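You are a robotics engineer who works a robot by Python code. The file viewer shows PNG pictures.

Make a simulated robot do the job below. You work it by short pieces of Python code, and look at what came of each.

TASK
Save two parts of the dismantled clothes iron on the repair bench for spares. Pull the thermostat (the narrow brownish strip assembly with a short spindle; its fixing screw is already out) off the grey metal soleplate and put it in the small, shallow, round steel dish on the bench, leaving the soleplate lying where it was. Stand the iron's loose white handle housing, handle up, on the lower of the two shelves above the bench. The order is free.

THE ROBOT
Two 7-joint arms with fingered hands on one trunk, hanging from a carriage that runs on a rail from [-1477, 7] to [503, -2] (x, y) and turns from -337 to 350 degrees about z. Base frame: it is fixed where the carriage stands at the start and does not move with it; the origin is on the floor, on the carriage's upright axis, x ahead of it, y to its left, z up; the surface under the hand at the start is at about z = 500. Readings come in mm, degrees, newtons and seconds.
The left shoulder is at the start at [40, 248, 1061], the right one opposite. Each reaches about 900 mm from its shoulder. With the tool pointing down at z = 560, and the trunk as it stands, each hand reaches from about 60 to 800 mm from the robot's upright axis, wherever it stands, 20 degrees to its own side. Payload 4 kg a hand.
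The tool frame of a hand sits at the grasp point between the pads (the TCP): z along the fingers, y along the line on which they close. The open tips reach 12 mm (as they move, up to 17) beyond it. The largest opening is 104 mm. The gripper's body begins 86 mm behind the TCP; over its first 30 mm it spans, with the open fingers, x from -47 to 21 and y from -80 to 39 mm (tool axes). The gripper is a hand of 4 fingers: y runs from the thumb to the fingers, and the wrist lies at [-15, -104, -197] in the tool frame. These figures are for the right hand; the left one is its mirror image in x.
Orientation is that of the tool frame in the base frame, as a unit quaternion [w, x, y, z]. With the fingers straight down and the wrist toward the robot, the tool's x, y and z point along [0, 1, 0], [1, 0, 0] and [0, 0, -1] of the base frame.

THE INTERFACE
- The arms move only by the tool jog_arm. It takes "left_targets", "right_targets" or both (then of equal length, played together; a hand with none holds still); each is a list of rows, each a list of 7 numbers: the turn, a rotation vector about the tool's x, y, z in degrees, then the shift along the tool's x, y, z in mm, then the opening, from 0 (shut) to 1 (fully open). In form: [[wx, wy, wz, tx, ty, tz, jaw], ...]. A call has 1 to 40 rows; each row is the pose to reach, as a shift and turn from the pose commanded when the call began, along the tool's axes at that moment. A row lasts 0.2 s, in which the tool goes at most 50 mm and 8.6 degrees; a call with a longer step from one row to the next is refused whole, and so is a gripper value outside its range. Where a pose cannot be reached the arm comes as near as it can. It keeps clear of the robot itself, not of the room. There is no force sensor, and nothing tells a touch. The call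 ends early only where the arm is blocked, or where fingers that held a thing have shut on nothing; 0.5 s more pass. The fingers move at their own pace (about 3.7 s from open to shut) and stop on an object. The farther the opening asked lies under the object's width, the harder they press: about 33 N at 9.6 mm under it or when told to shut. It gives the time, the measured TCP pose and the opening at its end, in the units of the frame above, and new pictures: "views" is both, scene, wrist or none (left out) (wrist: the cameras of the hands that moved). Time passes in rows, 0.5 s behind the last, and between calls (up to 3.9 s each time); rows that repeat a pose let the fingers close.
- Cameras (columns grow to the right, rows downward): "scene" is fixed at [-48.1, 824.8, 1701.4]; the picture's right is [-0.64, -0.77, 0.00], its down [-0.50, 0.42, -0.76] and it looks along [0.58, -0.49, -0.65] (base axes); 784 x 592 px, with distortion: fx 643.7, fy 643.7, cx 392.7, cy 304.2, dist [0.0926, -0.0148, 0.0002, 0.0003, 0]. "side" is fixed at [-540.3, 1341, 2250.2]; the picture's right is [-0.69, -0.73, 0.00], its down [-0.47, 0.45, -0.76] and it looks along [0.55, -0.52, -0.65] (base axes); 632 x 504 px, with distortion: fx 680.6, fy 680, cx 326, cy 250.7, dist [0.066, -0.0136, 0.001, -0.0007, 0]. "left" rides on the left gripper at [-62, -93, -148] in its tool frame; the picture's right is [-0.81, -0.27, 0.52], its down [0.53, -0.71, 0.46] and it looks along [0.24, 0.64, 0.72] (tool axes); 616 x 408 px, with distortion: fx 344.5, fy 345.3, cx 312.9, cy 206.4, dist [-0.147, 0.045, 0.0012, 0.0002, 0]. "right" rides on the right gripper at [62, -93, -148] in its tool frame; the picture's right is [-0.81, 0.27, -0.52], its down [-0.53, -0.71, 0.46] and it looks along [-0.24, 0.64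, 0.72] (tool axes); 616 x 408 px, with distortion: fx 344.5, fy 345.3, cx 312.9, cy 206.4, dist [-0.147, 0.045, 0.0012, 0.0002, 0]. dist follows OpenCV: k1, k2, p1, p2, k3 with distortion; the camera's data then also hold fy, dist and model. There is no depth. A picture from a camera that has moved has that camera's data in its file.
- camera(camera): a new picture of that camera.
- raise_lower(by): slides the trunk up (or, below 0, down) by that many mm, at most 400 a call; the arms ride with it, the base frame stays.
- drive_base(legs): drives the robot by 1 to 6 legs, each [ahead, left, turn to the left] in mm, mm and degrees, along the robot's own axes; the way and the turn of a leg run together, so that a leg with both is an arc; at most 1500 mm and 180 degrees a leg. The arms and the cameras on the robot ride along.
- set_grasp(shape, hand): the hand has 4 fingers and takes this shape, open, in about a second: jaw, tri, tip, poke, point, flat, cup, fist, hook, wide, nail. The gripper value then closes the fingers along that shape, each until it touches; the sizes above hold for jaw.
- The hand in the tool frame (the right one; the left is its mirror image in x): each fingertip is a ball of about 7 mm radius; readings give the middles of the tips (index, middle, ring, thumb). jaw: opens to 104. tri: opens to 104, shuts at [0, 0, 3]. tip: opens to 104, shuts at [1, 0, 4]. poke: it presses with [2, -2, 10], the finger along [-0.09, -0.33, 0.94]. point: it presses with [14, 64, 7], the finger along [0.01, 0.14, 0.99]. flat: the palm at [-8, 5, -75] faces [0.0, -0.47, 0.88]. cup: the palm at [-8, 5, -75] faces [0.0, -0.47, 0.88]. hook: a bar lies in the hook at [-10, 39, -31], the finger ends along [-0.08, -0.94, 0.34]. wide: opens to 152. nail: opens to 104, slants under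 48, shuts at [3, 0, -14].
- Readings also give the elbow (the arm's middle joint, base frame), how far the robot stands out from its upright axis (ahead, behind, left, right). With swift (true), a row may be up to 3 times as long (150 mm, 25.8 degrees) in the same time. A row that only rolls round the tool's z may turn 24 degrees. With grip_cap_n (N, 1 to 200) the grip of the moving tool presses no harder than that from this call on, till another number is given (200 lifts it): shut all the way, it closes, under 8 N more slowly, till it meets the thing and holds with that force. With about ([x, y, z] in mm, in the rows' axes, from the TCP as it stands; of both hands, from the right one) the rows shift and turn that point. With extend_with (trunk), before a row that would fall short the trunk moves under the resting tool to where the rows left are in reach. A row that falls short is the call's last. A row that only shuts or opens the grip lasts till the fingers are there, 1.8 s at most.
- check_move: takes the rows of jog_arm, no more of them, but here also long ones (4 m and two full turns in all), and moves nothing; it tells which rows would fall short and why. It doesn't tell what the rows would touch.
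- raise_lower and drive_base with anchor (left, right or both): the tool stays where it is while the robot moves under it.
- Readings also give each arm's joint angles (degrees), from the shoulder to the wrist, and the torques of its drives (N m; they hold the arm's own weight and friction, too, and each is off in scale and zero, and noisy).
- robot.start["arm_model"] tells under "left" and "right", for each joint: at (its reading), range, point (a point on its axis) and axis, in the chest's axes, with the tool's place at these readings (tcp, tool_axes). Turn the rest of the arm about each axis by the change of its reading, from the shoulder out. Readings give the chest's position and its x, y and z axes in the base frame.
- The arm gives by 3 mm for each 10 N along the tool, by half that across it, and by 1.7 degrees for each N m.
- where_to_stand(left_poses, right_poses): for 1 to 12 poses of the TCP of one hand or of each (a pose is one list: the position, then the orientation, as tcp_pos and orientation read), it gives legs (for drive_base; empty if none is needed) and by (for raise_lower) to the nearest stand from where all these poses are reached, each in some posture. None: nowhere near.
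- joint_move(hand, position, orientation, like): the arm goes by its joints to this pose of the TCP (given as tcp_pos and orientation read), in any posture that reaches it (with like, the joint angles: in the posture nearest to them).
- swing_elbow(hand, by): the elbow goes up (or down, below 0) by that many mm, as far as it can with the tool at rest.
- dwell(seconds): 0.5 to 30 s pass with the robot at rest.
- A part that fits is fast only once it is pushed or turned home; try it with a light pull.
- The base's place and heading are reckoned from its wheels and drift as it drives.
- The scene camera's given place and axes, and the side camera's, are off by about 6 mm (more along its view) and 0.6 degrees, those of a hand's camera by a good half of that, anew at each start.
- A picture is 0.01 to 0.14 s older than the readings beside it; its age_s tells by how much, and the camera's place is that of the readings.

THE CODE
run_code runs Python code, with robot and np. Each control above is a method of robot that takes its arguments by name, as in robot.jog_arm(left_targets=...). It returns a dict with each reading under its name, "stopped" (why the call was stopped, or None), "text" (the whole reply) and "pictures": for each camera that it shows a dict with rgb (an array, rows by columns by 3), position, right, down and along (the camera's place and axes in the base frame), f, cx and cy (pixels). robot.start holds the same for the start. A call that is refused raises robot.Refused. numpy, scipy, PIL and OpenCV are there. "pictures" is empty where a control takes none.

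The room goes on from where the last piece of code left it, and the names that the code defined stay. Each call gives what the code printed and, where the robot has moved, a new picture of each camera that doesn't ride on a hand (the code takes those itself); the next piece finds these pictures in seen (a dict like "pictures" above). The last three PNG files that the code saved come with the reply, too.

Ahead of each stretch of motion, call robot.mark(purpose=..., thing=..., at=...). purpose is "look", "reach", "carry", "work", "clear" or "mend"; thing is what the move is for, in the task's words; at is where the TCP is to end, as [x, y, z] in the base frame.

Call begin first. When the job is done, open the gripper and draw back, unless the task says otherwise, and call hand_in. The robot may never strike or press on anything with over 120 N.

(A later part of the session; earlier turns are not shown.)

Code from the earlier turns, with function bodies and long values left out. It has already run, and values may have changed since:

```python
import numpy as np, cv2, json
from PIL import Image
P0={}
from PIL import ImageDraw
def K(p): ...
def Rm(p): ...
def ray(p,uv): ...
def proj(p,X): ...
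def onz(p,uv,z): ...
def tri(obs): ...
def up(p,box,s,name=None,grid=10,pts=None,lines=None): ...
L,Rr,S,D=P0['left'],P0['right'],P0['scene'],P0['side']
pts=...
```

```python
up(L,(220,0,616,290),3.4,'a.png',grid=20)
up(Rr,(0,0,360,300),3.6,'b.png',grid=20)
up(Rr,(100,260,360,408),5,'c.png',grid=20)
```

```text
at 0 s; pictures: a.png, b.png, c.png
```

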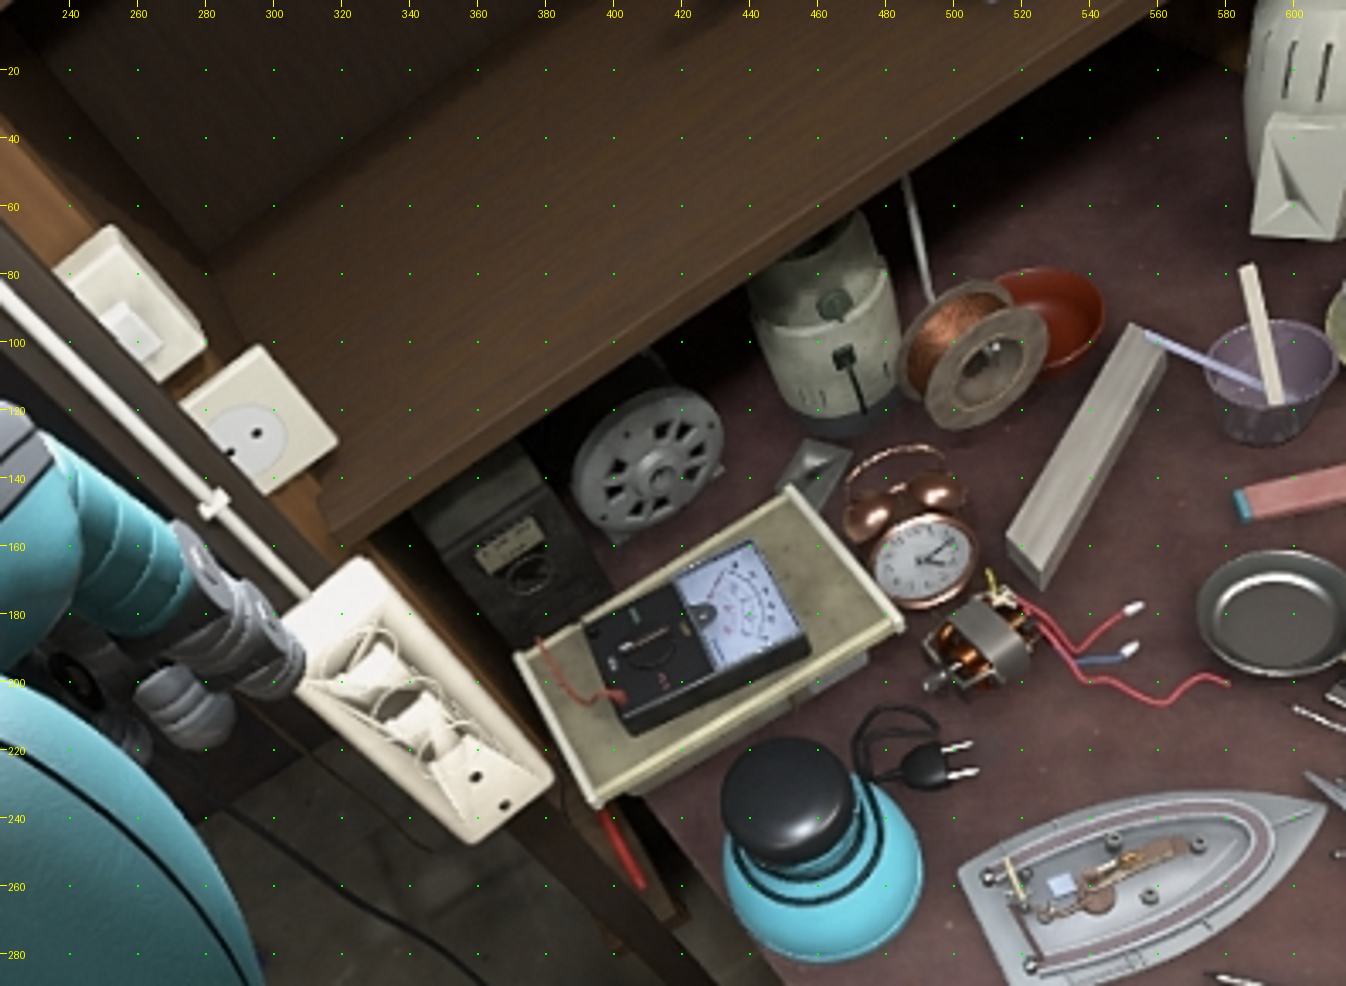

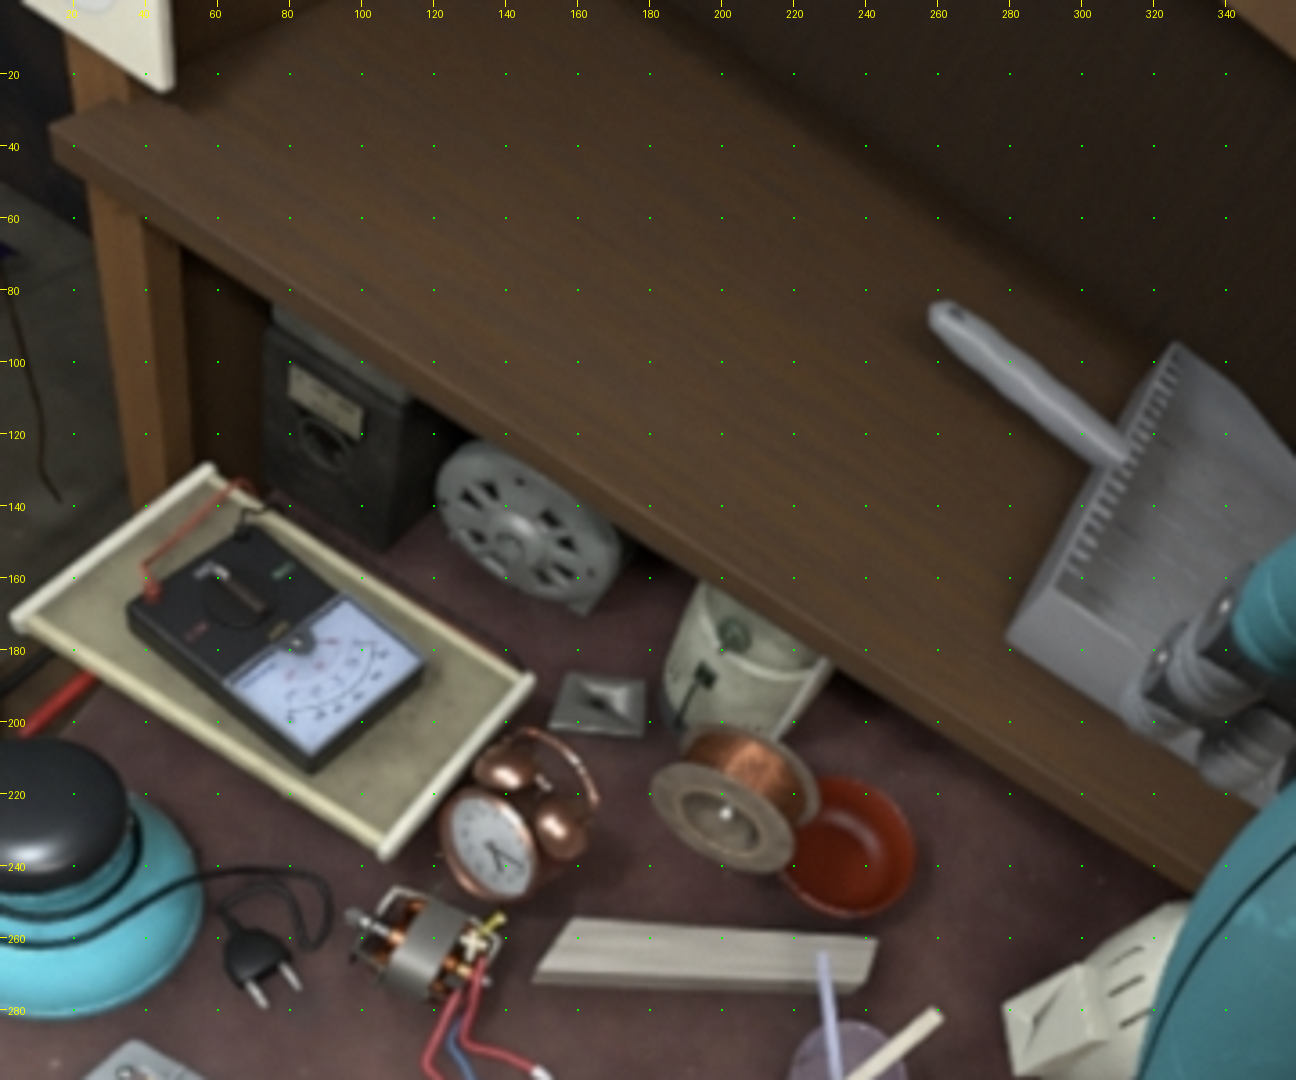

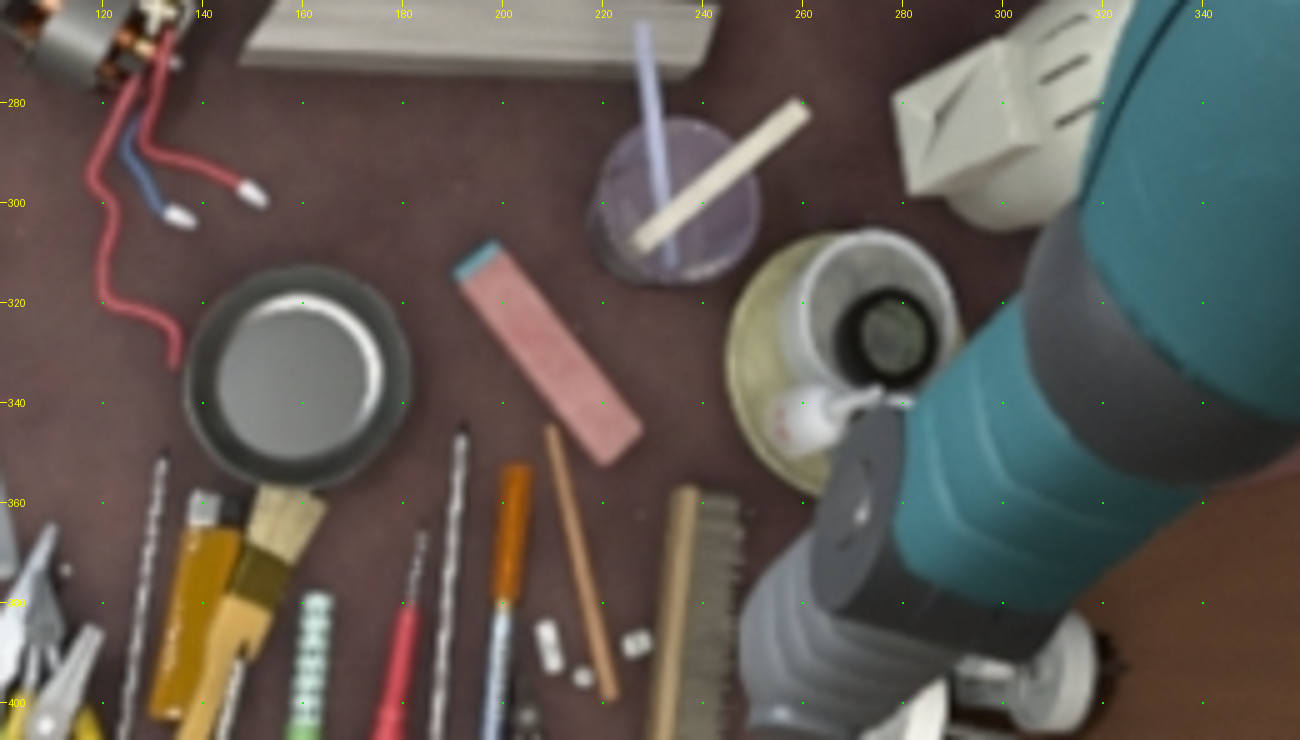

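```python
from scipy.spatial.transform import Rotation as Ro
from scipy.optimize import least_squares
for c in P0: P0[c]['cam']=c
def q2R(q): return Ro.from_quat([q[1],q[2],q[3],q[0]]).as_matrix()
def R2q(R):
    q=Ro.from_matrix(R).as_quat(); return [q[3],q[0],q[1],q[2]]
def px(box,s,X,Y): return (box[0]+X/s-.5, box[1]+Y/s-.5)
Sa=lambda X,Y:(S,px((200,0),3.2,X,Y)); Sb=lambda X,Y:(S,px((220,220),4.5,X,Y)); Dc=lambda X,Y:(D,px((180,20),4,X,Y))
La=lambda X,Y:(L,px((220,0),3.4,X,Y)); Rb=lambda X,Y:(Rr,px((0,0),3.6,X,Y)); Rc=lambda X,Y:(Rr,px((100,260),5,X,Y)); R2=lambda X,Y:(Rr,px((0,0),2,X,Y))
pts['heelfar'].append((D,(324.7,319.3))); pts['heelnear'].append((D,(339.5,335)));pts['square'].append((D,(342.3,317.3)));pts['boss2'].append((D,(356,317.3)));pts['spot'].append((D,(325,327)))
pts['pin1']+= [Rb(298,990),(D,(323.5,300))]
pts.update({
'hole':[(L,(559.4,339)),(S,(451.5,480.3)),(D,(364.5,344))],
'hpin':[(L,(493,372)),(S,(403.5,514.5)),(D,(336,363.7))],
'hfootfar':[(L,(464.5,364.5)),(S,(375.3,523.5)),(D,(318.5,371.2))],
'hfootnear':[(L,(483.7,401.5)),(S,(399,550.8)),(D,(334.3,384.7))],
'hcrossfar':[(L,(482,363)),(S,(392.5,509.3)),(D,(329.5,361.7))],
'hcrossnear':[(L,(495,385)),(S,(408.3,526.3)),(D,(339,370))],
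'hstepfar':[(L,(531.5,341)),(S,(430.8,481.7))],
'hstepnear':[(L,(542,358)),(S,(441,494))],
'hovalfar':[(L,(541.5,336)),(S,(438.3,477))],
'hovalnear':[(L,(552.5,353)),(S,(448,489.7))],
'corner':[(L,(531.3,396.6)),(S,(436.8,538.7)),(D,(357,377.8))],
'wire1':[La(1133,608),Rc(252,194),Sb(942,677),Dc(667,1043)],
'wire2':[La(1129,650),Rc(180,216),Sb(942,717),Dc(669,1066)],
'wireend':[La(1228,682),Rc(174,368),Sb(1047,748),Dc(731,1080)],
'clock':[La(921,561),Rb(493,846),Sb(714,606),Dc(528,1005)],
'tray1':[La(790,488),Rb(531,679),Sb(549,511),Dc(424,957)],
'tray2':[La(902,624),Rb(384,853),Sb(700,658),Dc(520,1033)],
'tray3':[La(517,657),Rb(209,467),Dc(221,1075)],
'knob':[La(833,304),Rb(734,635),Sb(613,298)],
'sw':[La(844,356),Rb(705,675),Sb(611,371),Dc(455,869)],
'straw':[La(1145,334),Rc(642,24),Dc(657,864)],
'shelfL':[La(331,527),Rb(49,127),Sb(102,416),Dc(190,897)],
'shelfLb':[La(337,545),Rb(56,163),Sb(106,444),Dc(192,914)],
'socket':[La(337,441),Rb(172,90),Dc(202,836)],
'dust':[Rb(933,308),Sa(428,628),Dc(386,585)],
'dustc':[Rb(1175,342),Sa(466,526),Dc(404,490)],
'dustn':[Rb(1006,637),Dc(578,636)],
'lab1':[R2(963,102),Sa(767,149),Dc(651,206)],
'lab2':[R2(1057,178),Sa(834,139),Dc(702,184)],
'bin':[R2(1024,213),Sa(832,177),Dc(701,213)],
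'upR':[Sa(985,177),Dc(828,202)],
'bulb':[Sa(657,385),Dc(597,463)],
'rod':[Sa(350,617),Dc(429,636)],
'fuse1':[La(476,776),Sb(340,675)],
'fuse2':[La(505,805),Sb(347,734)],
'dish':[La(1277,613),Rc(298,376)],
})
pts['lab1']=[R2(995,71),Sa(767,149),Dc(651,206)]
pts['lab3']=[R2(963,102),Sa(767,186),Dc(651,232)]
st=robot.start
def tipw(r,h,i): return np.array(r[h+'_tcp_pos'])+q2R(r[h+'_orientation'])@np.array(r[h+'_fingertips'][i])
known=[(tipw(st,'right',3),[Sa(1111,540),Dc(922,519)]),(tipw(st,'right',0),[Sa(950,467),Dc(803,465)]),
       (tipw(st,'left',3),[Sb(918,398),Dc(656,847)]),(tipw(st,'left',2),[Sb(603,232)]),(tipw(st,'left',1),[Sb(648,226)])]
for X,o in known:
    for p,uv in o: print(X,p['cam'],proj(p,X)[0]-uv)
cams=['scene','side','left','right']
CAL={c:np.zeros(6) for c in cams}
def cor(p,cal=None):
    e=(cal or CAL)[p['cam']]; R=Rm(p); Rn=Ro.from_rotvec(np.radians(e[:3])).as_matrix().T@R
    q=dict(p); q['position']=np.array(p['position'])+R.T@e[3:]; q['right'],q['down'],q['along']=Rn; return q
def bundle(pts,known,skip=()):
    names=[k for k in pts if k not in skip]
    x0=np.concatenate([np.concatenate([CAL[c] for c in cams])]+[tri([(cor(p),uv) for p,uv in pts[k]])[0] for k in names])
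    pics={}
    for i,k in enumerate(names):
        for p,uv in pts[k]: pics.setdefault(id(p),[p,[],[]]); pics[id(p)][1].append(i); pics[id(p)][2].append(uv)
    def f(x):
        cal={c:x[6*i:6*i+6] for i,c in enumerate(cams)}; X=x[24:].reshape(-1,3); r=[]
        for c in cams:
            s=1 if c in('scene','side') else .55
            r.append(cal[c]/(s*np.array([.45,.45,.45,4,4,7])))
        for p,ii,uv in pics.values(): r.append(((proj(cor(p,cal),X[ii])-np.array(uv))/.5).ravel())
        for Xk,o in known:
            for p,uv in o: r.append((proj(cor(p,cal),Xk)[0]-uv)/1.2)
        return np.concatenate(r)
    s=least_squares(f,x0,loss='soft_l1',f_scale=2)
    for i,c in enumerate(cams): CAL[c]=s.x[6*i:6*i+6]
    print(CAL,s.cost)
bundle(pts,known,skip=('spindle','end','end2','dish','bulb'))
def T(obs): return tri([(cor(p),uv) for p,uv in obs])
for k,v in pts.items(): print(k,*T(v))
for X,o in known:
    for p,uv in o: print(X,p['cam'],proj(cor(p),X)[0]-uv)
```

```text
[ 572.098  -67.898 1132.983] scene [ 6.442 -2.433]
[ 572.098  -67.898 1132.983] side [1.981 1.055]
[ 688.696  -61.496 1131.727] scene [ 5.999 -0.734]
[ 688.696  -61.496 1131.727] side [2.224 1.116]
[ 428.6  358.1 1133.2] scene [ 8.046 -3.532]
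[ 428.6  358.1 1133.2] side [1.794 0.986]
[ 547.4  386.4 1135. ] scene [ 7.946 -0.488]
[ 546.2  369.8 1131.2] scene [ 7.543 -1.144]
{'scene': array([-0.076,  0.564, -0.6  ,  2.695, -3.339,  4.059]), 'side': array([-0.085,  0.115,  0.171,  0.907, -0.207, -1.444]), 'left': array([0.132, 0.136, 0.139, 0.021, 1.447, 8.983]), 'right': array([ 0.114, -0.092,  0.195,  0.867, -1.994, -2.184])} 43.309538727153026
tip [591.2   4.6 500.5] [[0.1, 0.0], [0.0, -0.0]]
heelfar [670.7 198.  501.7] [[-0.3, -0.2], [-0.0, 0.2], [0.2, 0.1], [0.1, -0.0]]
heelnear [582.9 212.4 501. ] [[0.5, 0.2], [-0.0, -0.2], [-0.2, -0.0]]
term1 [652.1 186.7 516.2] [[0.1, -0.1], [-0.0, 0.0], [0.0, 0.1]]
term2 [593.1 197.4 516.8] [[0.1, -0.0], [-0.0, 0.1], [-0.1, 0.0]]
square [625.9 154.5 514.6] [[-0.2, 0.0], [0.1, 0.0], [-0.1, 0.0], [0.2, -0.0]]
boss1 [632.4 115.  518.9] [[-0.1, -0.1], [0.0, 0.1], [0.1, 0.0]]
boss2 [596.1 116.7 510.7] [[-0.0, 0.3], [0.3, -0.1], [-0.0, 0.2], [0.1, -0.2]]
boss3 [606.8  76.7 514.5] [[-0.1, -0.0], [0.0, 0.0], [0.1, 0.0]]
stack [617.4 139.7 524.4] [[0.4, 0.2], [0.1, 0.1], [-0.3, -0.1]]
spindle [614.7 117.7 531.5] [[-0.4, -0.2], [-0.0, 0.5], [0.0, -0.0]]
end [611.2  82.5 512.4] [[-0.4, -0.1], [0.1, 0.2], [0.3, 0.0]]
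end2 [612.6  92.3 520.7] [[-1.1, -0.1], [0.1, 0.4], [0.5, -0.1]]
disc [609.8 141.8 510. ] [[-0.2, 0.3], [0.3, -0.1], [0.2, -0.1]]
pin1 [733.6 143.8 514.5] [[0.1, 0.0], [0.1, -0.0], [0.1, -0.4], [0.2, 0.1]]
drill [542.4 121.4 513. ] [[0.3, 0.0], [-0.0, 0.6], [-0.6, -0.1]]
spot [643.5 221.6 500.4] [[-0.1, 0.1], [0.1, -0.1], [-0.1, -0.2], [0.2, 0.1]]
hole [471.6 204.8 540.4] [[0.2, -0.0], [-0.0, 0.2], [-0.1, -0.1]]
hpin [472.4 335.6 546.5] [[-0.4, -0.2], [0.4, 0.1], [0.0, -0.0]]
hfootfar [509.8 378.3 511.8] [[0.0, 0.0], [0.1, -0.1], [0.0, 0.0]]
hfootnear [436.2 378.5 510.8] [[0.3, 0.1], [-0.1, -0.1], [-0.1, -0.0]]
hcrossfar [494.3 345.  545.9] [[-0.3, -0.2], [0.7, 0.4], [-0.2, -0.2]]
hcrossnear [451.  343.3 540.6] [[0.4, 0.2], [-0.3, -0.1], [-0.0, -0.0]]
hstepfar [488.  249.  558.1] [[-0.3, -0.2], [0.3, 0.1]]
hstepnear [456.7 249.4 552. ] [[-0.2, -0.1], [0.2, 0.0]]
hovalfar [487.3 229.3 557.4] [[0.1, -0.0], [-0.0, -0.0]]
hovalnear [456.6 229.5 548.2] [[-0.2, -0.1], [0.2, 0.0]]
corner [411.9 299.2 499.1] [[-0.0, -0.1], [0.1, 0.0], [0.0, -0.0]]
wire1 [760.2   2.8 503.9] [[0.2, 0.1], [0.0, 0.1], [0.0, -0.0], [-0.1, -0.0]]
wire2 [737.2  23.6 503.6] [[0.3, -0.2], [-0.1, 0.3], [0.0, 0.1], [-0.2, -0.0]]
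wireend [684.2  -6.3 502.9] [[0.3, 0.2], [0.1, -0.4], [-0.1, 0.1], [0.1, -0.1]]
clock [849.1  97.9 552.4] [[0.5, -0.3], [-0.3, 0.4], [-0.1, -0.3], [-0.2, 0.1]]
tray1 [947.4 137.7 574.4] [[-0.1, -0.3], [-0.1, 0.1], [0.2, 0.5], [-0.0, -0.2]]
tray2 [806.4 141.5 572.2] [[-0.8, -0.6], [0.1, -0.5], [0.0, 0.1], [0.8, 0.4]]
tray3 [953.6 371.4 572.8] [[0.0, -0.1], [-0.2, 0.5], [-0.2, -0.2]]
knob [1006.4   45.5  647. ] [[-0.0, -0.2], [-0.1, 0.2], [-0.0, 0.1]]
sw [1003.7   49.6  596.7] [[0.0, 0.2], [-0.1, 0.2], [0.3, -0.2], [-0.2, -0.0]]
straw [ 880.5 -102.2  589.9] [[-0.1, -0.0], [0.0, -0.0], [0.1, 0.0]]
shelfL [913.6 404.7 820.6] [[-0.3, 0.9], [0.9, -0.3], [0.0, -0.9], [0.3, 0.4]]
shelfLb [913.4 406.  803.6] [[1.7, 0.7], [-0.4, -1.9], [-0.3, -0.7], [-0.0, 0.3]]
socket [940.8 370.3 851. ] [[0.3, -0.7], [-0.9, 0.3], [-0.2, 0.0]]
dust [1087.6   45.1  876.8] [[0.2, -0.3], [0.1, 0.2], [0.1, 0.1]]
dustc [1207.9  -79.7  870.5] [[-0.1, 0.1], [-0.2, -0.1], [0.1, -0.0]]
dustn [966.  -78.4 824.3] [[-0.2, 0.3], [-0.1, -0.1]]
lab1 [ 957.6 -156.  1222.7] [[-0.0, 0.1], [0.1, -0.2], [-0.1, 0.1]]
lab2 [ 989.7 -250.4 1200.2] [[0.1, 0.1], [-0.1, -0.0], [0.1, 0.1]]
bin [ 999.4 -261.5 1168. ] [[-0.1, -0.3], [-0.3, 0.7], [0.3, -0.4]]
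upR [ 946.  -365.3 1160.7] [[0.2, 0.1], [-0.1, -0.0]]
bulb [ 577.6  269.5 1319.5] [[0.1, 0.0], [-0.0, 0.0]]
rod [ 511.6  472.4 1312.8] [[-0.1, 0.3], [0.1, -0.1]]
fuse1 [734.5 396.9 787.1] [[-0.0, -0.1], [0.1, 0.1]]
fuse2 [734.3 397.  750. ] [[-0.0, -0.1], [0.1, 0.1]]
dish [699.5 -51.  520.2] [[0.1, 0.0], [0.0, -0.0]]
lab3 [ 956.8 -156.6 1199.5] [[-0.3, 0.2], [-0.1, -0.3], [0.1, 0.1]]
[ 572.098  -67.898 1132.983] scene [0.117 0.087]
[ 572.098  -67.898 1132.983] side [-0.046 -0.07 ]
[ 688.696  -61.496 1131.727] scene [0.033 1.012]
[ 688.696  -61.496 1131.727] side [0.197 0.07 ]
[ 428.6  358.1 1133.2] scene [-0.148 -1.569]
[ 428.6  358.1 1133.2] side [0.012 0.014]
[ 547.4  386.4 1135. ] scene [-0.092  0.425]
[ 546.2  369.8 1131.2] scene [-0.4   -0.156]
at 0 s; pictures: none, as the robot has not moved
```

```python
def ortho(p,z,xr,yr,s,name=None,g=50):
    p=cor(p)
    xs=np.arange(xr[1],xr[0],-1/s); ys=np.arange(yr[1],yr[0],-1/s)
    Y,X=np.meshgrid(ys,xs); W=np.stack([X,Y,np.full_like(X,z)],-1).reshape(-1,3)
    c=(W-p['position'])@Rm(p).T; a=c[:,0]/c[:,2]; b=c[:,1]/c[:,2]; r2=a*a+b*b; k1,k2,p1,p2,_=p['dist']; k=1+k1*r2+k2*r2*r2
    u=p['f']*(a*k+2*p1*a*b+p2*(r2+2*a*a))+p['cx']; v=p['fy']*(b*k+p1*(r2+2*b*b)+2*p2*a*b)+p['cy']
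    im=cv2.remap(p['rgb'],u.reshape(X.shape).astype(np.float32),v.reshape(X.shape).astype(np.float32),cv2.INTER_CUBIC)
    im=Image.fromarray(im); d=ImageDraw.Draw(im)
    for x in range((xr[0]//g+1)*g,xr[1],g):
        d.text((2,(xr[1]-x)*s-5),str(x),fill=(255,255,0))
        for y in range((yr[0]//g+1)*g,yr[1],g):
            U,V=(yr[1]-y)*s,(xr[1]-x)*s; d.line([(U-2,V),(U+2,V)],fill=(0,255,0)); d.line([(U,V-2),(U,V+2)],fill=(0,255,0))
    for y in range((yr[0]//g+1)*g,yr[1],g): d.text(((yr[1]-y)*s-8,2),str(y),fill=(255,255,0))
    if name: im.save(name)
    return im
def cat(ims,name):
    W=sum(i.width for i in ims); H=max(i.height for i in ims); o=Image.new('RGB',(W,H)); x=0
    for i in ims: o.paste(i,(x,0)); x+=i.width
    o.save(name)
cat([ortho(L,824,(780,1300),(-400,500),.9),ortho(Rr,824,(780,1300),(-400,500),.9)],'a.png')
cat([ortho(L,503,(380,900),(-250,450),1.3),ortho(Rr,503,(380,900),(-350,300),1.3)],'b.png')
cat([ortho(L,550,(400,550),(160,400),3.5,g=10),ortho(S,550,(400,550),(160,400),3.5,g=10)],'c.png')
```

```text
at 0 s; pictures: a.png, b.png, c.png
```

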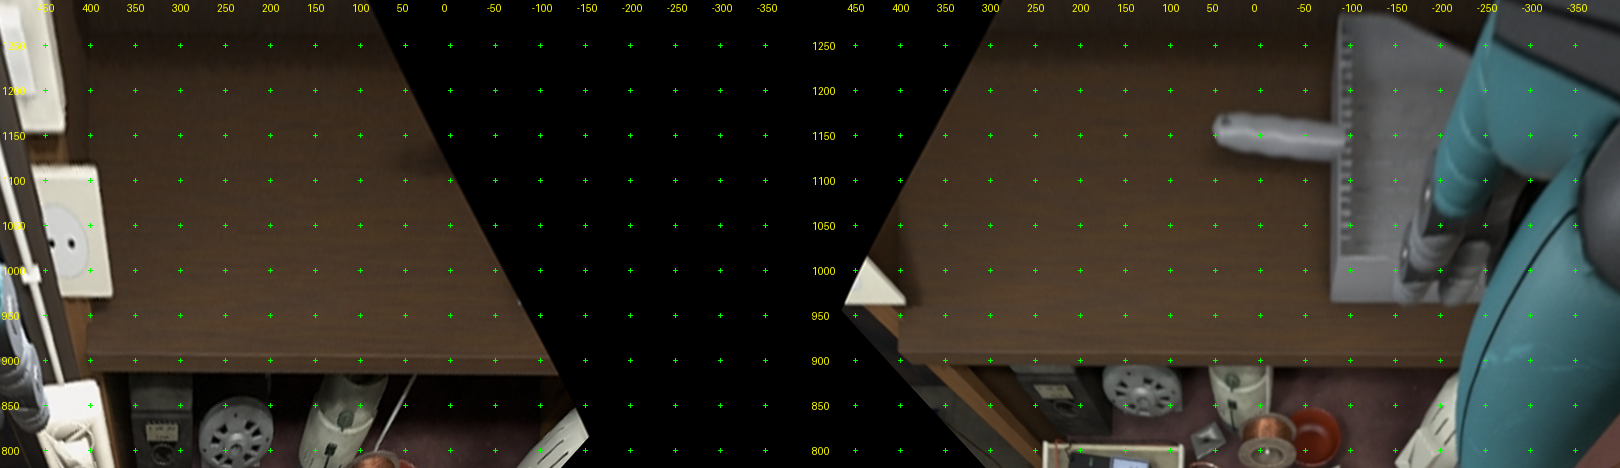

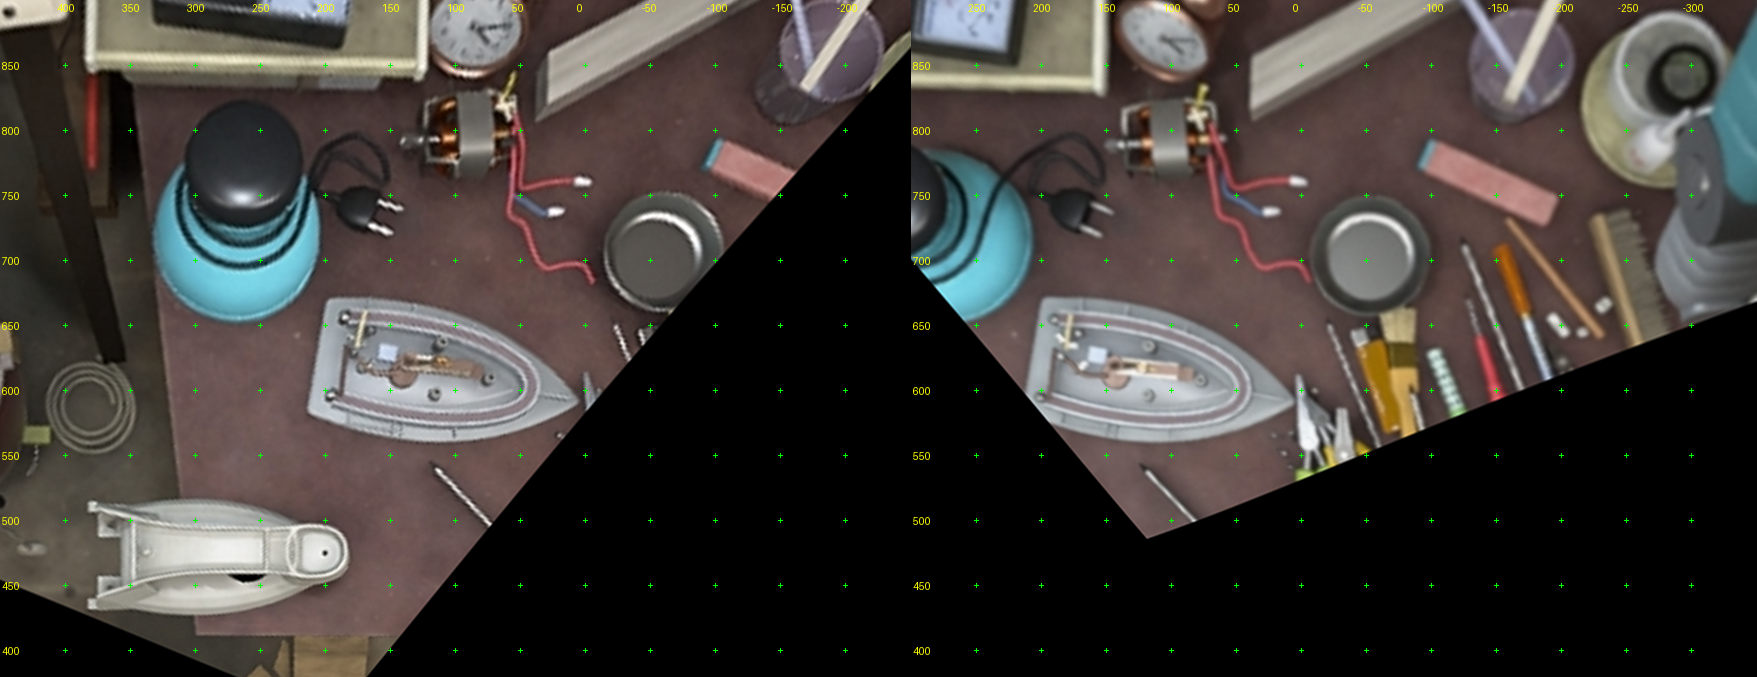

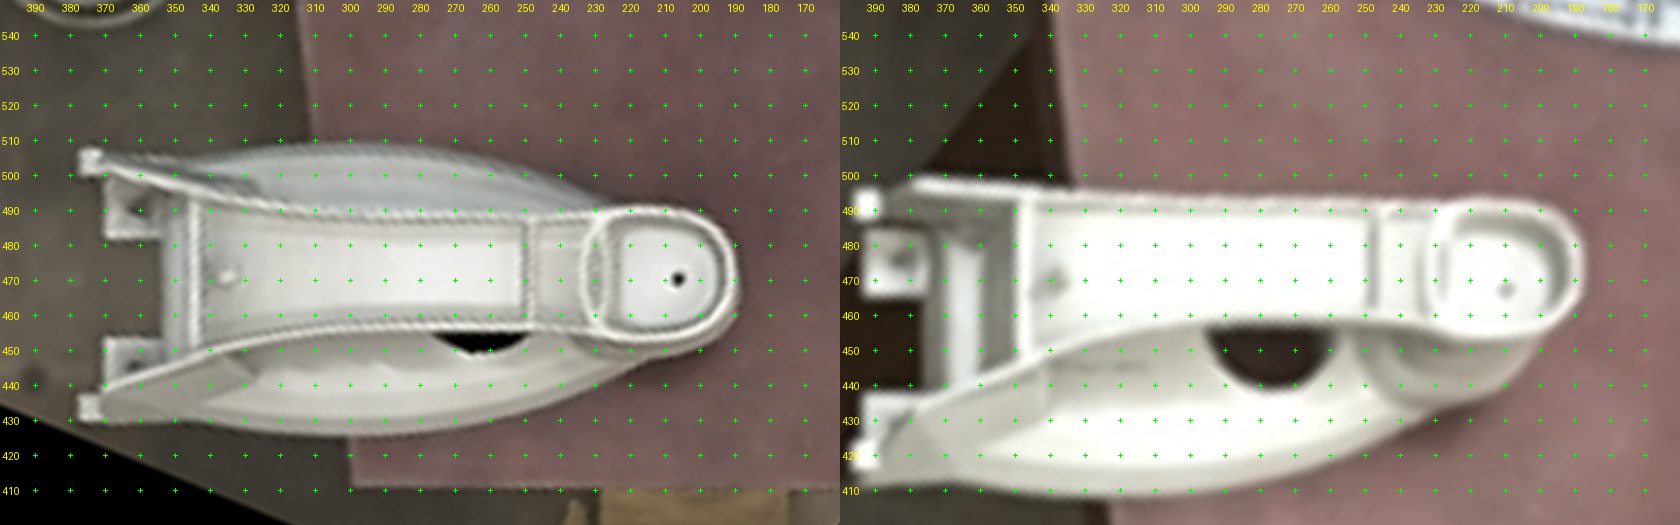

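```python
up(D,(190,200,400,480),4,'a.png',grid=20)
up(L,(130,150,480,408),3.5,'b.png',grid=20)
up(D,(380,0,632,380),3,'c.png',grid=20)
r=robot.check_move(left_targets=[[0,0,0,-80,0,400,1]])
print(r['text']); print(r.keys())
```

```text
every row is in reach
left fingertips at the last pose, as now bent (base frame): [[545.0, 273.0, 732.0], [546.0, 290.0, 731.0], [547.0, 307.0, 735.0], [428.0, 279.0, 733.0]]
dict_keys(['stopped', 'text', 'every row is in reach', 'left fingertips at the last pose, as now bent (base frame)', 'pictures'])
at 0 s; pictures: scene, side, a.png, b.png, c.png
```

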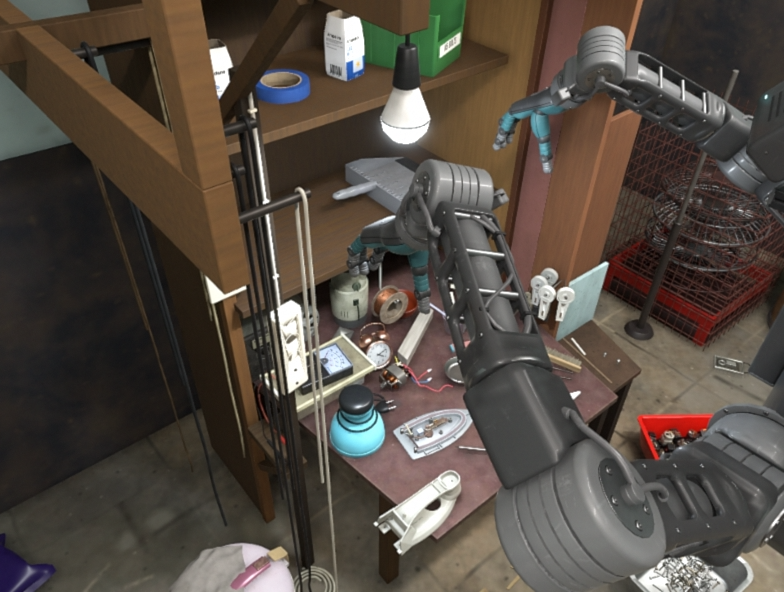

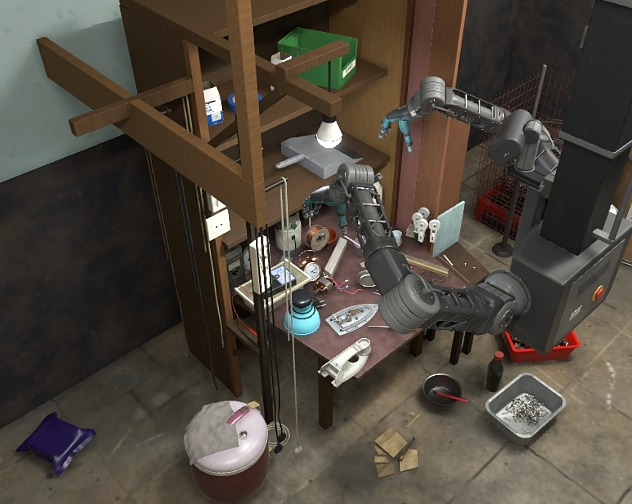

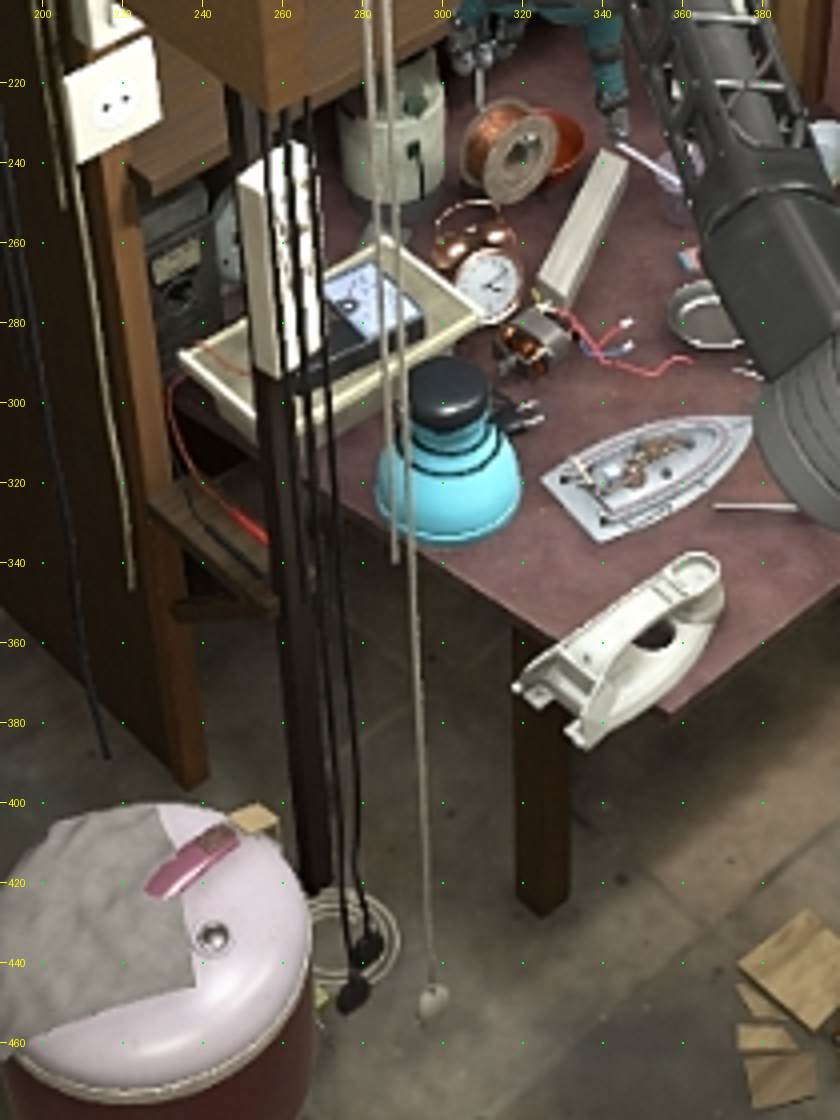

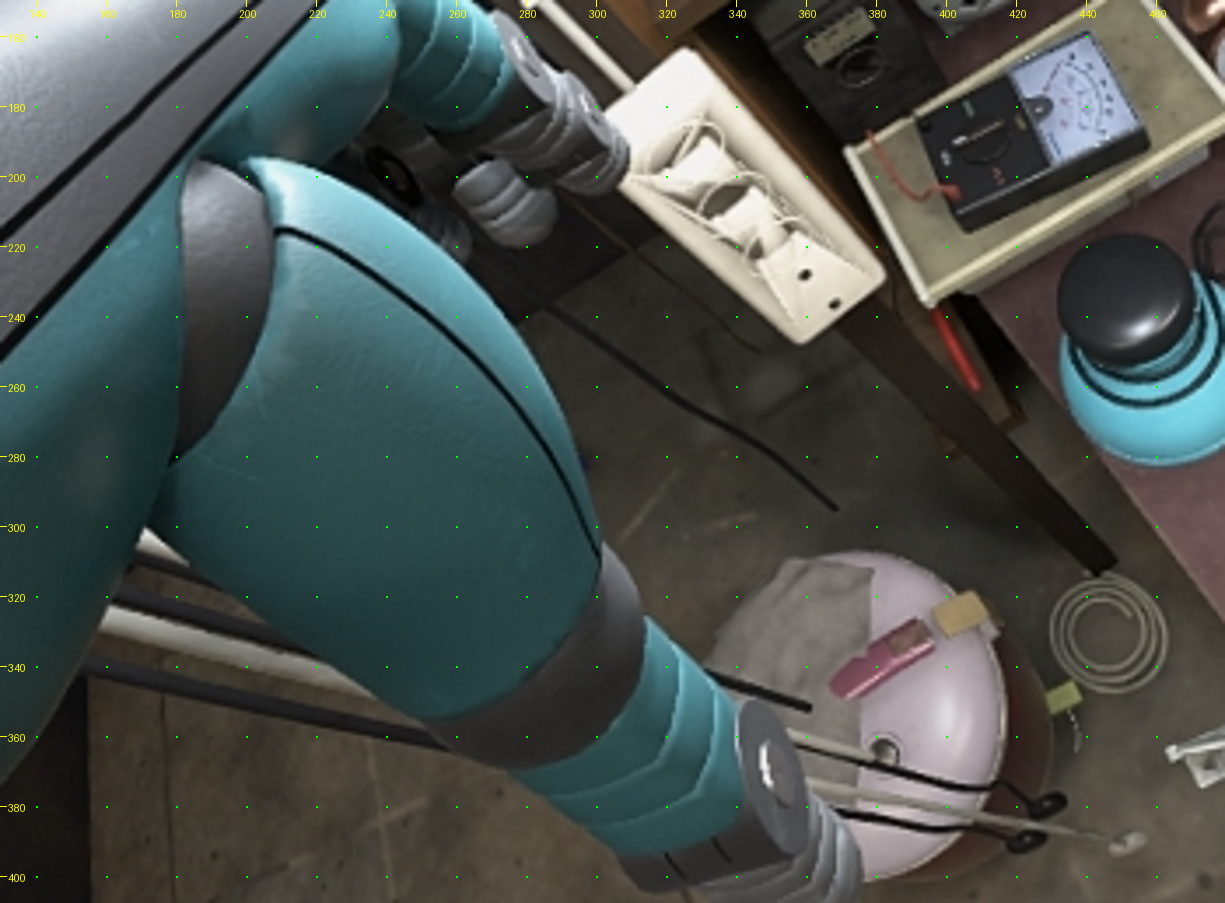

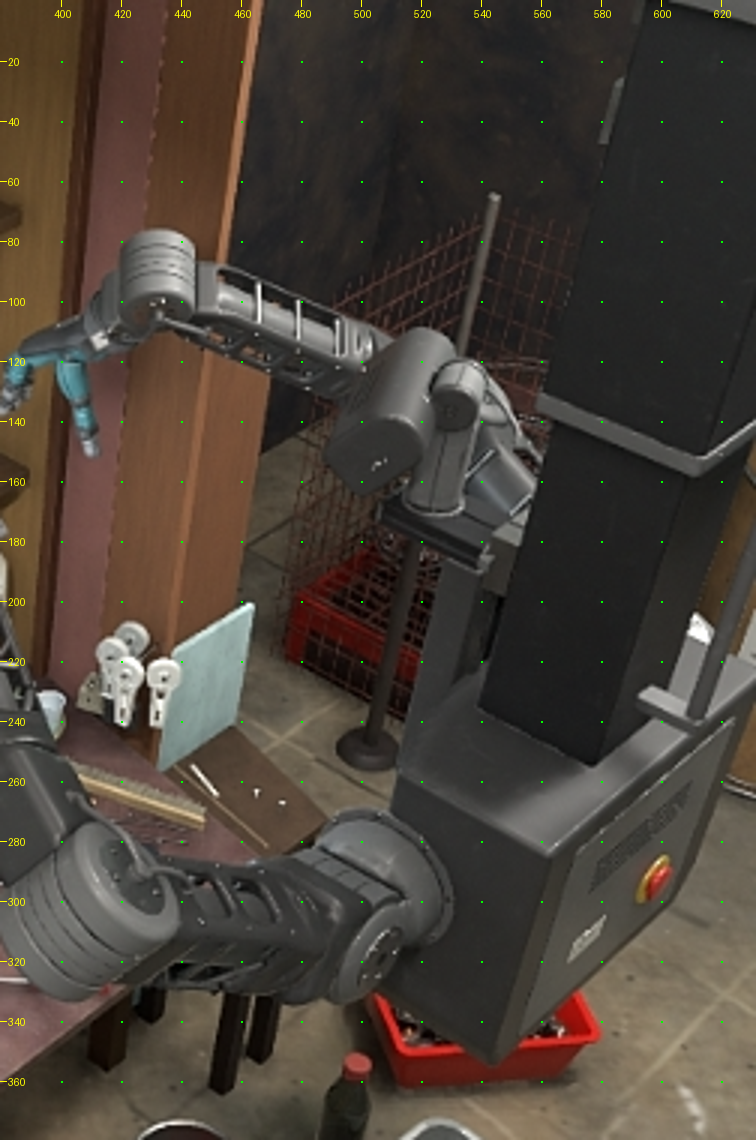

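```python
Da=lambda X,Y:(D,px((190,200),4,X,Y)); Lb=lambda X,Y:(L,px((130,150),3.5,X,Y))
print('white plug',T([Da(431,1002),Lb(1126,843)]))
print('black1',T([Da(368,945),Lb(1046,803)]),'black2',T([Da(353,995),Lb(1026,841)]))
print('post foot',T([Da(318,893),Lb(1098,574)]), onz(cor(L),Lb(1117,563)[1],0))
print('fuse br',T([Lb(886,275),Sb(396,724)]),'bl',T([Lb(802,343),Sb(300,785)]),'tr',T([Lb(690,47),Sb(323,361)]))
print('mixer top',T([La(787,795),Sb(613,797),Rb(35,810)]))
print('frame bottom',T([(S,(222,293)),(D,(257,227))]),T([(S,(248,282)),(D,(266,222))]))
print('beam end',T([Sa(641,112),Dc(604,387)]),T([Sa(729,90),Dc(645,369)]))
print('pillar',onz(cor(D),(436,248),500),onz(cor(D),(397,226),500),onz(cor(D),(457,235),500))
AM=robot.start['arm_model']
def fk(h,q):
    m=AM[h]; R=np.eye(3); t=np.zeros(3); P=[];A=[]
    for i in range(7):
        p=R@np.array(m['point'][i])+t; a=R@np.array(m['axis'][i]); a/=np.linalg.norm(a); P.append(p);A.append(a)
        Ri=Ro.from_rotvec(a*np.radians(q[i]-m['at'][i])).as_matrix(); R=Ri@R; t=Ri@(t-p)+p
    return R@np.array(m['tcp'])+t, R@np.array(m['tool_axes']).T, np.array(P), np.array(A)
R0=np.array([[0,1,0],[1,0,0],[0,0,-1.]]).T
def ori(yaw=0,pitch=0,roll=0):
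    # pitch>0: fingers lean forward (wrist lower); roll about the closing line
    return Ro.from_euler('z',yaw,degrees=True).as_matrix()@Ro.from_euler('y',-pitch,degrees=True).as_matrix()@Ro.from_euler('x',roll,degrees=True).as_matrix()@R0
def pose7(p,R): return list(map(float,p))+list(map(float,R2q(R)))
for nm,kw in [('bench',dict(left_poses=[pose7([625,205,515],ori(-45)),pose7([473,275,546],ori(0))],right_poses=[pose7([613,112,510],ori(-6)),pose7([700,-51,505],ori(0))])),
  ('housing',dict(left_poses=[pose7([473,275,546],ori(0))])),
  ('shelf',dict(left_poses=[pose7([990,200,872],ori(0))])),
  ('both',dict(left_poses=[pose7([473,275,546],ori(0)),pose7([990,200,872],ori(0))])),
  ('bothR',dict(right_poses=[pose7([473,275,546],ori(0)),pose7([990,150,872],ori(0))])),
  ]:
    print(nm,robot.where_to_stand(**kw)['text'])
```

```text
white plug (array([512.3, 480.9, 172.5]), [[-0.0, -0.1], [0.1, 0.0]])
black1 (array([555.3, 512.4, 243.2]), [[-0.1, -0.1], [0.1, 0.1]]) black2 (array([539. , 544.6, 221. ]), [[-0.1, -0.1], [0.2, 0.1]])
post foot (array([763.1, 412.3,   7.4]), [[-0.3, -0.2], [0.3, 0.2]]) [767.016 391.317   0.   ]
fuse br (array([742.7, 368.5, 731.5]), [[0.6, 0.6], [-0.5, -0.5]]) bl (array([731.4, 424.2, 738.6]), [[-0.1, -0.1], [0.1, 0.1]]) tr (array([765.7, 370.4, 929.2]), [[-0.2, -0.4], [0.2, 0.3]])
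mixer top (array([715. , 267.5, 631.6]), [[-0.5, -0.3], [0.4, 0.2], [0.0, 0.2]])
frame bottom (array([ 435.8,  628.4, 1292.2]), [[0.0, -0.0], [0.0, -0.0]]) (array([ 444.3,  595.7, 1284.2]), [[0.0, 0.2], [0.0, -0.1]])
beam end (array([ 411.2,  424.5, 1503.7]), [[0.8, -0.1], [-0.3, 0.1]]) (array([ 409.5,  393.7, 1503.8]), [[-0.0, 0.1], [0.0, -0.0]])
pillar [ 650.365 -389.927  500.   ] [ 850.576 -382.569  500.   ] [ 644.029 -514.529  500.   ]
bench legs: [[150.0, -0.7, 0.0]]
by: -100.0
housing legs: []
by: 0.0
shelf legs: [[304.7, -1.5, 0.0]]
by: 0.0
both legs: [[304.7, -1.5, 0.0]]
by: 0.0
bothR legs: [[154.7, -0.7, 0.0], [0.0, 0.0, 60.0]]
by: 0.0
at 0 s; pictures: scene, side
```

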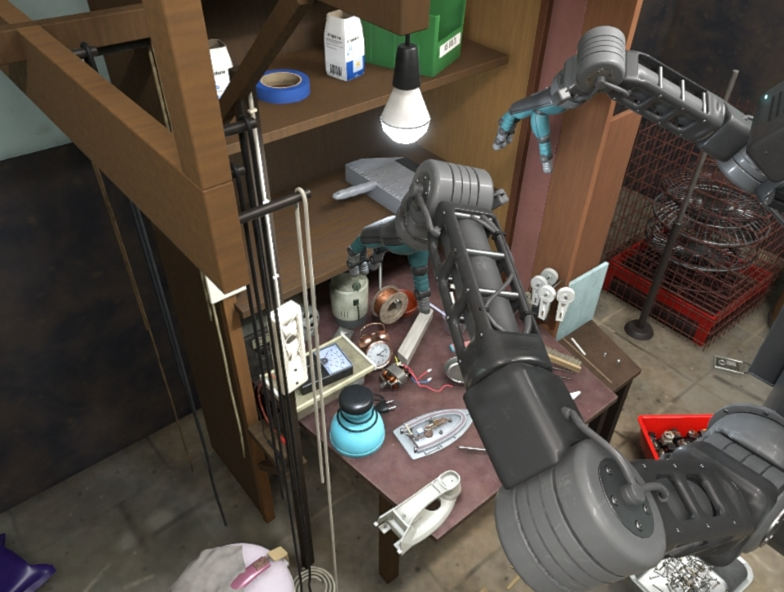

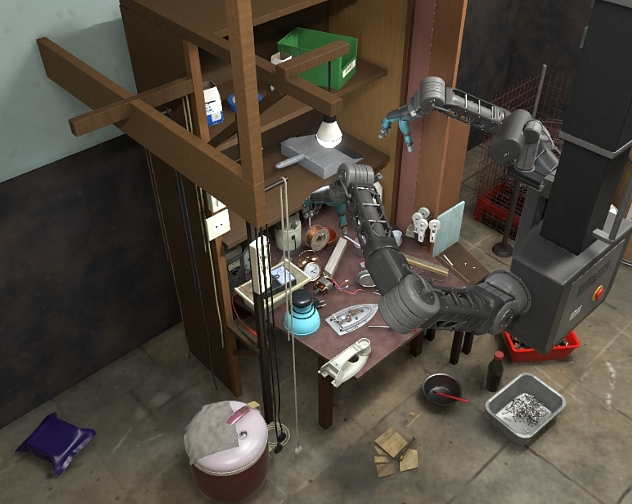

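```python
def chestT(x=0,dz=0,hd=0): return np.array([x-.5,0,1061.8+dz]),Ro.from_euler('z',hd,degrees=True).as_matrix()
def ik(h,p,R,q0,ch,it=60,null=0.0):
    c,Rc=ch; pt=Rc.T@(np.array(p)-c); Rt=Rc.T@R; q=np.array(q0,float); rg=np.array(AM[h]['range'])
    for k in range(it):
        x,Rx,P,A=fk(h,q); e=np.concatenate([pt-x,200*Ro.from_matrix(Rt@Rx.T).as_rotvec()])
        if np.linalg.norm(e)<.2 and k>0: break
        J=np.vstack([np.cross(A,x-P).T,200*A.T])
        Jp=J.T@np.linalg.inv(J@J.T+100*np.eye(6)); dq=np.degrees(Jp@e)
        if null and k==0: dq+=(np.eye(7)-Jp@J)@(null*(rg.mean(1)-q))
        m=np.abs(dq).max(); q=np.clip(q+dq*min(1,20/max(m,1e-9)),rg[:,0],rg[:,1])
    return q,np.linalg.norm(e),Rc@P[3]+c,Rc@P[5]+c
rng=np.random.default_rng(0)
def manifold(h,p,R,ch,n=60):
    rg=np.array(AM[h]['range']); out=[]
    for i in range(n):
        q,e,el,w=ik(h,p,R,rng.uniform(rg[:,0],rg[:,1]),ch)
        if e<1: out.append((q,el,w))
    out.sort(key=lambda o:(o[0][5]>0,o[1][2])); last=None
    for q,el,w in out:
        if last is None or np.abs(q-last).max()>18: print('  ',q.round(0),el.round(0)); last=q
    if out: print('  wrist',out[0][2].round())
print('R thermo'); manifold('right',[613,112,510],ori(-6),chestT(150,-100))
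print('R dish'); manifold('right',[700,-51,505],ori(0),chestT(150,-100))
print('L hold'); manifold('left',[625,205,505],ori(-45),chestT(150,-100))
print('L housing'); manifold('left',[473,275,546],ori(0),chestT(150,-100))
print('L shelf'); manifold('left',[985,200,872],ori(0),chestT(300,0))
```

```text
R thermo
   [ 22.  -5. -58.  85. -17. -85.  65.] [ 326. -192.  671.]
   [  3. -23. -36.  85. -42. -73.  43.] [ 228. -105.  672.]
   [ 48.   3. -86.  85.  11. -86.  90.] [ 432. -235.  745.]
   [  69.   -0. -110.   85.   33.  -79.  108.] [ 490. -219.  838.]
   [  91.  -13. -133.   85.   54.  -63.  126.] [ 501. -153.  945.]
   [   8.  -17.  -42.   85.  145.   77. -131.] [ 254. -134.  664.]
   [  53.    3.  -92.   85. -164.   85.  -86.] [ 448. -235.  764.]
   [  70.   -0. -110.   85. -147.   78.  -71.] [ 491. -218.  841.]
   [  87.  -10. -129.   85. -130.   66.  -57.] [ 504. -169.  926.]
  wrist [508. 108. 707.]
R dish
   [ 11.  -4. -24.  92. -15. -70.  26.] [ 279. -213.  650.]
   [  5. -23.  -8.  92. -27. -63.   7.] [ 248. -118.  669.]
   [ 22.  13. -44.  92.  -1. -72.  46.] [ 332. -299.  673.]
   [ 58.  27. -90.  92.  22. -66.  81.] [ 445. -370.  799.]
   [  82.   21. -122.   92.   35.  -56.  102.] [ 497. -339.  903.]
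   [  10.   -6.  -23.   92.  164.   69. -156.] [ 275. -204.  650.]
   [  46.   26.  -75.   92. -164.   69. -109.] [ 413. -363.  755.]
   [  69.   26. -105.   92. -151.   62.  -89.] [ 472. -363.  847.]
   [  94.   11. -139.   92. -139.   47.  -63.] [ 513. -289.  963.]
  wrist [596. -66. 702.]
L hold
   [  6. -23.  24. 106.  11. -89. -70.] [248. 133. 663.]
   [  5.  38. -23. 106.  49. -59. -20.] [241. 438. 702.]
   [ 35.  59. -66. 106.  57. -38.   1.] [310. 511. 812.]
   [  75.   59. -115.  106.   53.  -22.   24.] [372. 511. 901.]
   [  97.   48. -143.  106.   24.  -11.   67.] [421. 478. 965.]
   [  -1.    7.    2.  106. -147.   78.  136.] [215. 289. 639.]
   [   3.  -17.   19.  106. -164.   88.  115.] [237. 161. 651.]
   [  15.   50.  -39.  106. -126.   49.  170.] [271. 484. 752.]
   [  49.   61.  -82.  106. -123.   32. -172.] [331. 517. 843.]
   [  70.   60. -108.  106. -125.   24. -161.] [363. 514. 888.]
   [  97.   48. -143.  106. -155.   11. -114.] [420. 479. 965.]
  wrist [562. 290. 702.]
L housing
   [-35.  -8.  11. 141.   8. -69. -14.] [ 31. 207. 680.]
   [-38.  19.   4. 141.  10. -65.  13.] [ 24. 356. 702.]
   [-30.  72. -18. 141.   6. -58.  70.] [161. 554. 852.]
   [164. 101. 147. 141.   4. -57.  79.] [193. 564. 880.]
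   [ -5.  81. -44. 141.   4. -57.  82.] [205. 566. 891.]
   [ 19.  84. -69. 141.   3. -57.  86.] [221. 567. 904.]
   [  73.   83. -124.  141.    2.  -57.   93.] [248. 567. 926.]
   [  95.   79. -147.  141.    1.  -57.   98.] [269. 564. 942.]
  wrist [368. 290. 743.]
L shelf
   [ 47.  -9.   4.  84.  -9. -94.  -3.] [594. 201. 864.]
   [ 48.   7. -13.  84.   9. -94.  12.] [599. 283. 868.]
   [ 47. -15.  11.  84. -16. -92.  -9.] [592. 170. 871.]
   [ 49.  10. -16.  84.  13. -93.  15.] [600. 297. 872.]
   [ 50. -23.  20.  84. -26. -90. -16.] [589. 131. 888.]
   [ 54.  21. -30.  84.  26. -89.  25.] [603. 352. 900.]
   [ 67.  34. -54.  84.  44. -80.  38.] [605. 410. 966.]
   [ 82.  40. -77.  84.  57. -70.  46.] [ 606.  433. 1030.]
   [-64. 146.  53.  85.  82. -46.  57.] [ 603.  409. 1167.]
   [ 127.   24. -147.   84.   98.  -33.   57.] [ 599.  363. 1223.]
   [ 47. -15.  10.  84. 164.  92. 172.] [592. 172. 871.]
   [  61.   30.  -45.   84. -142.   84. -146.] [605. 393. 940.]
   [  73.   37.  -64.   84. -130.   76. -138.] [606. 423. 994.]
   [  89.   41.  -87.   84. -118.   66. -131.] [ 606.  436. 1059.]
   [ 109.   37. -116.   84. -104.   53. -125.] [ 604.  424. 1136.]
   [ -65.  145.   55.   84.  -99.   47. -123.] [ 603.  411. 1163.]
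   [ 116.   34. -127.   84.  -98.   46. -123.] [ 603.  409. 1168.]
   [ -63.  147.   51.   84.  -96.   45. -123.] [ 602.  405. 1174.]
   [ 119.   31. -133.   85.  -94.   43. -123.] [ 602.  398. 1185.]
  wrist [ 881.  215. 1069.]
at 0 s; pictures: none, as the robot has not moved
```

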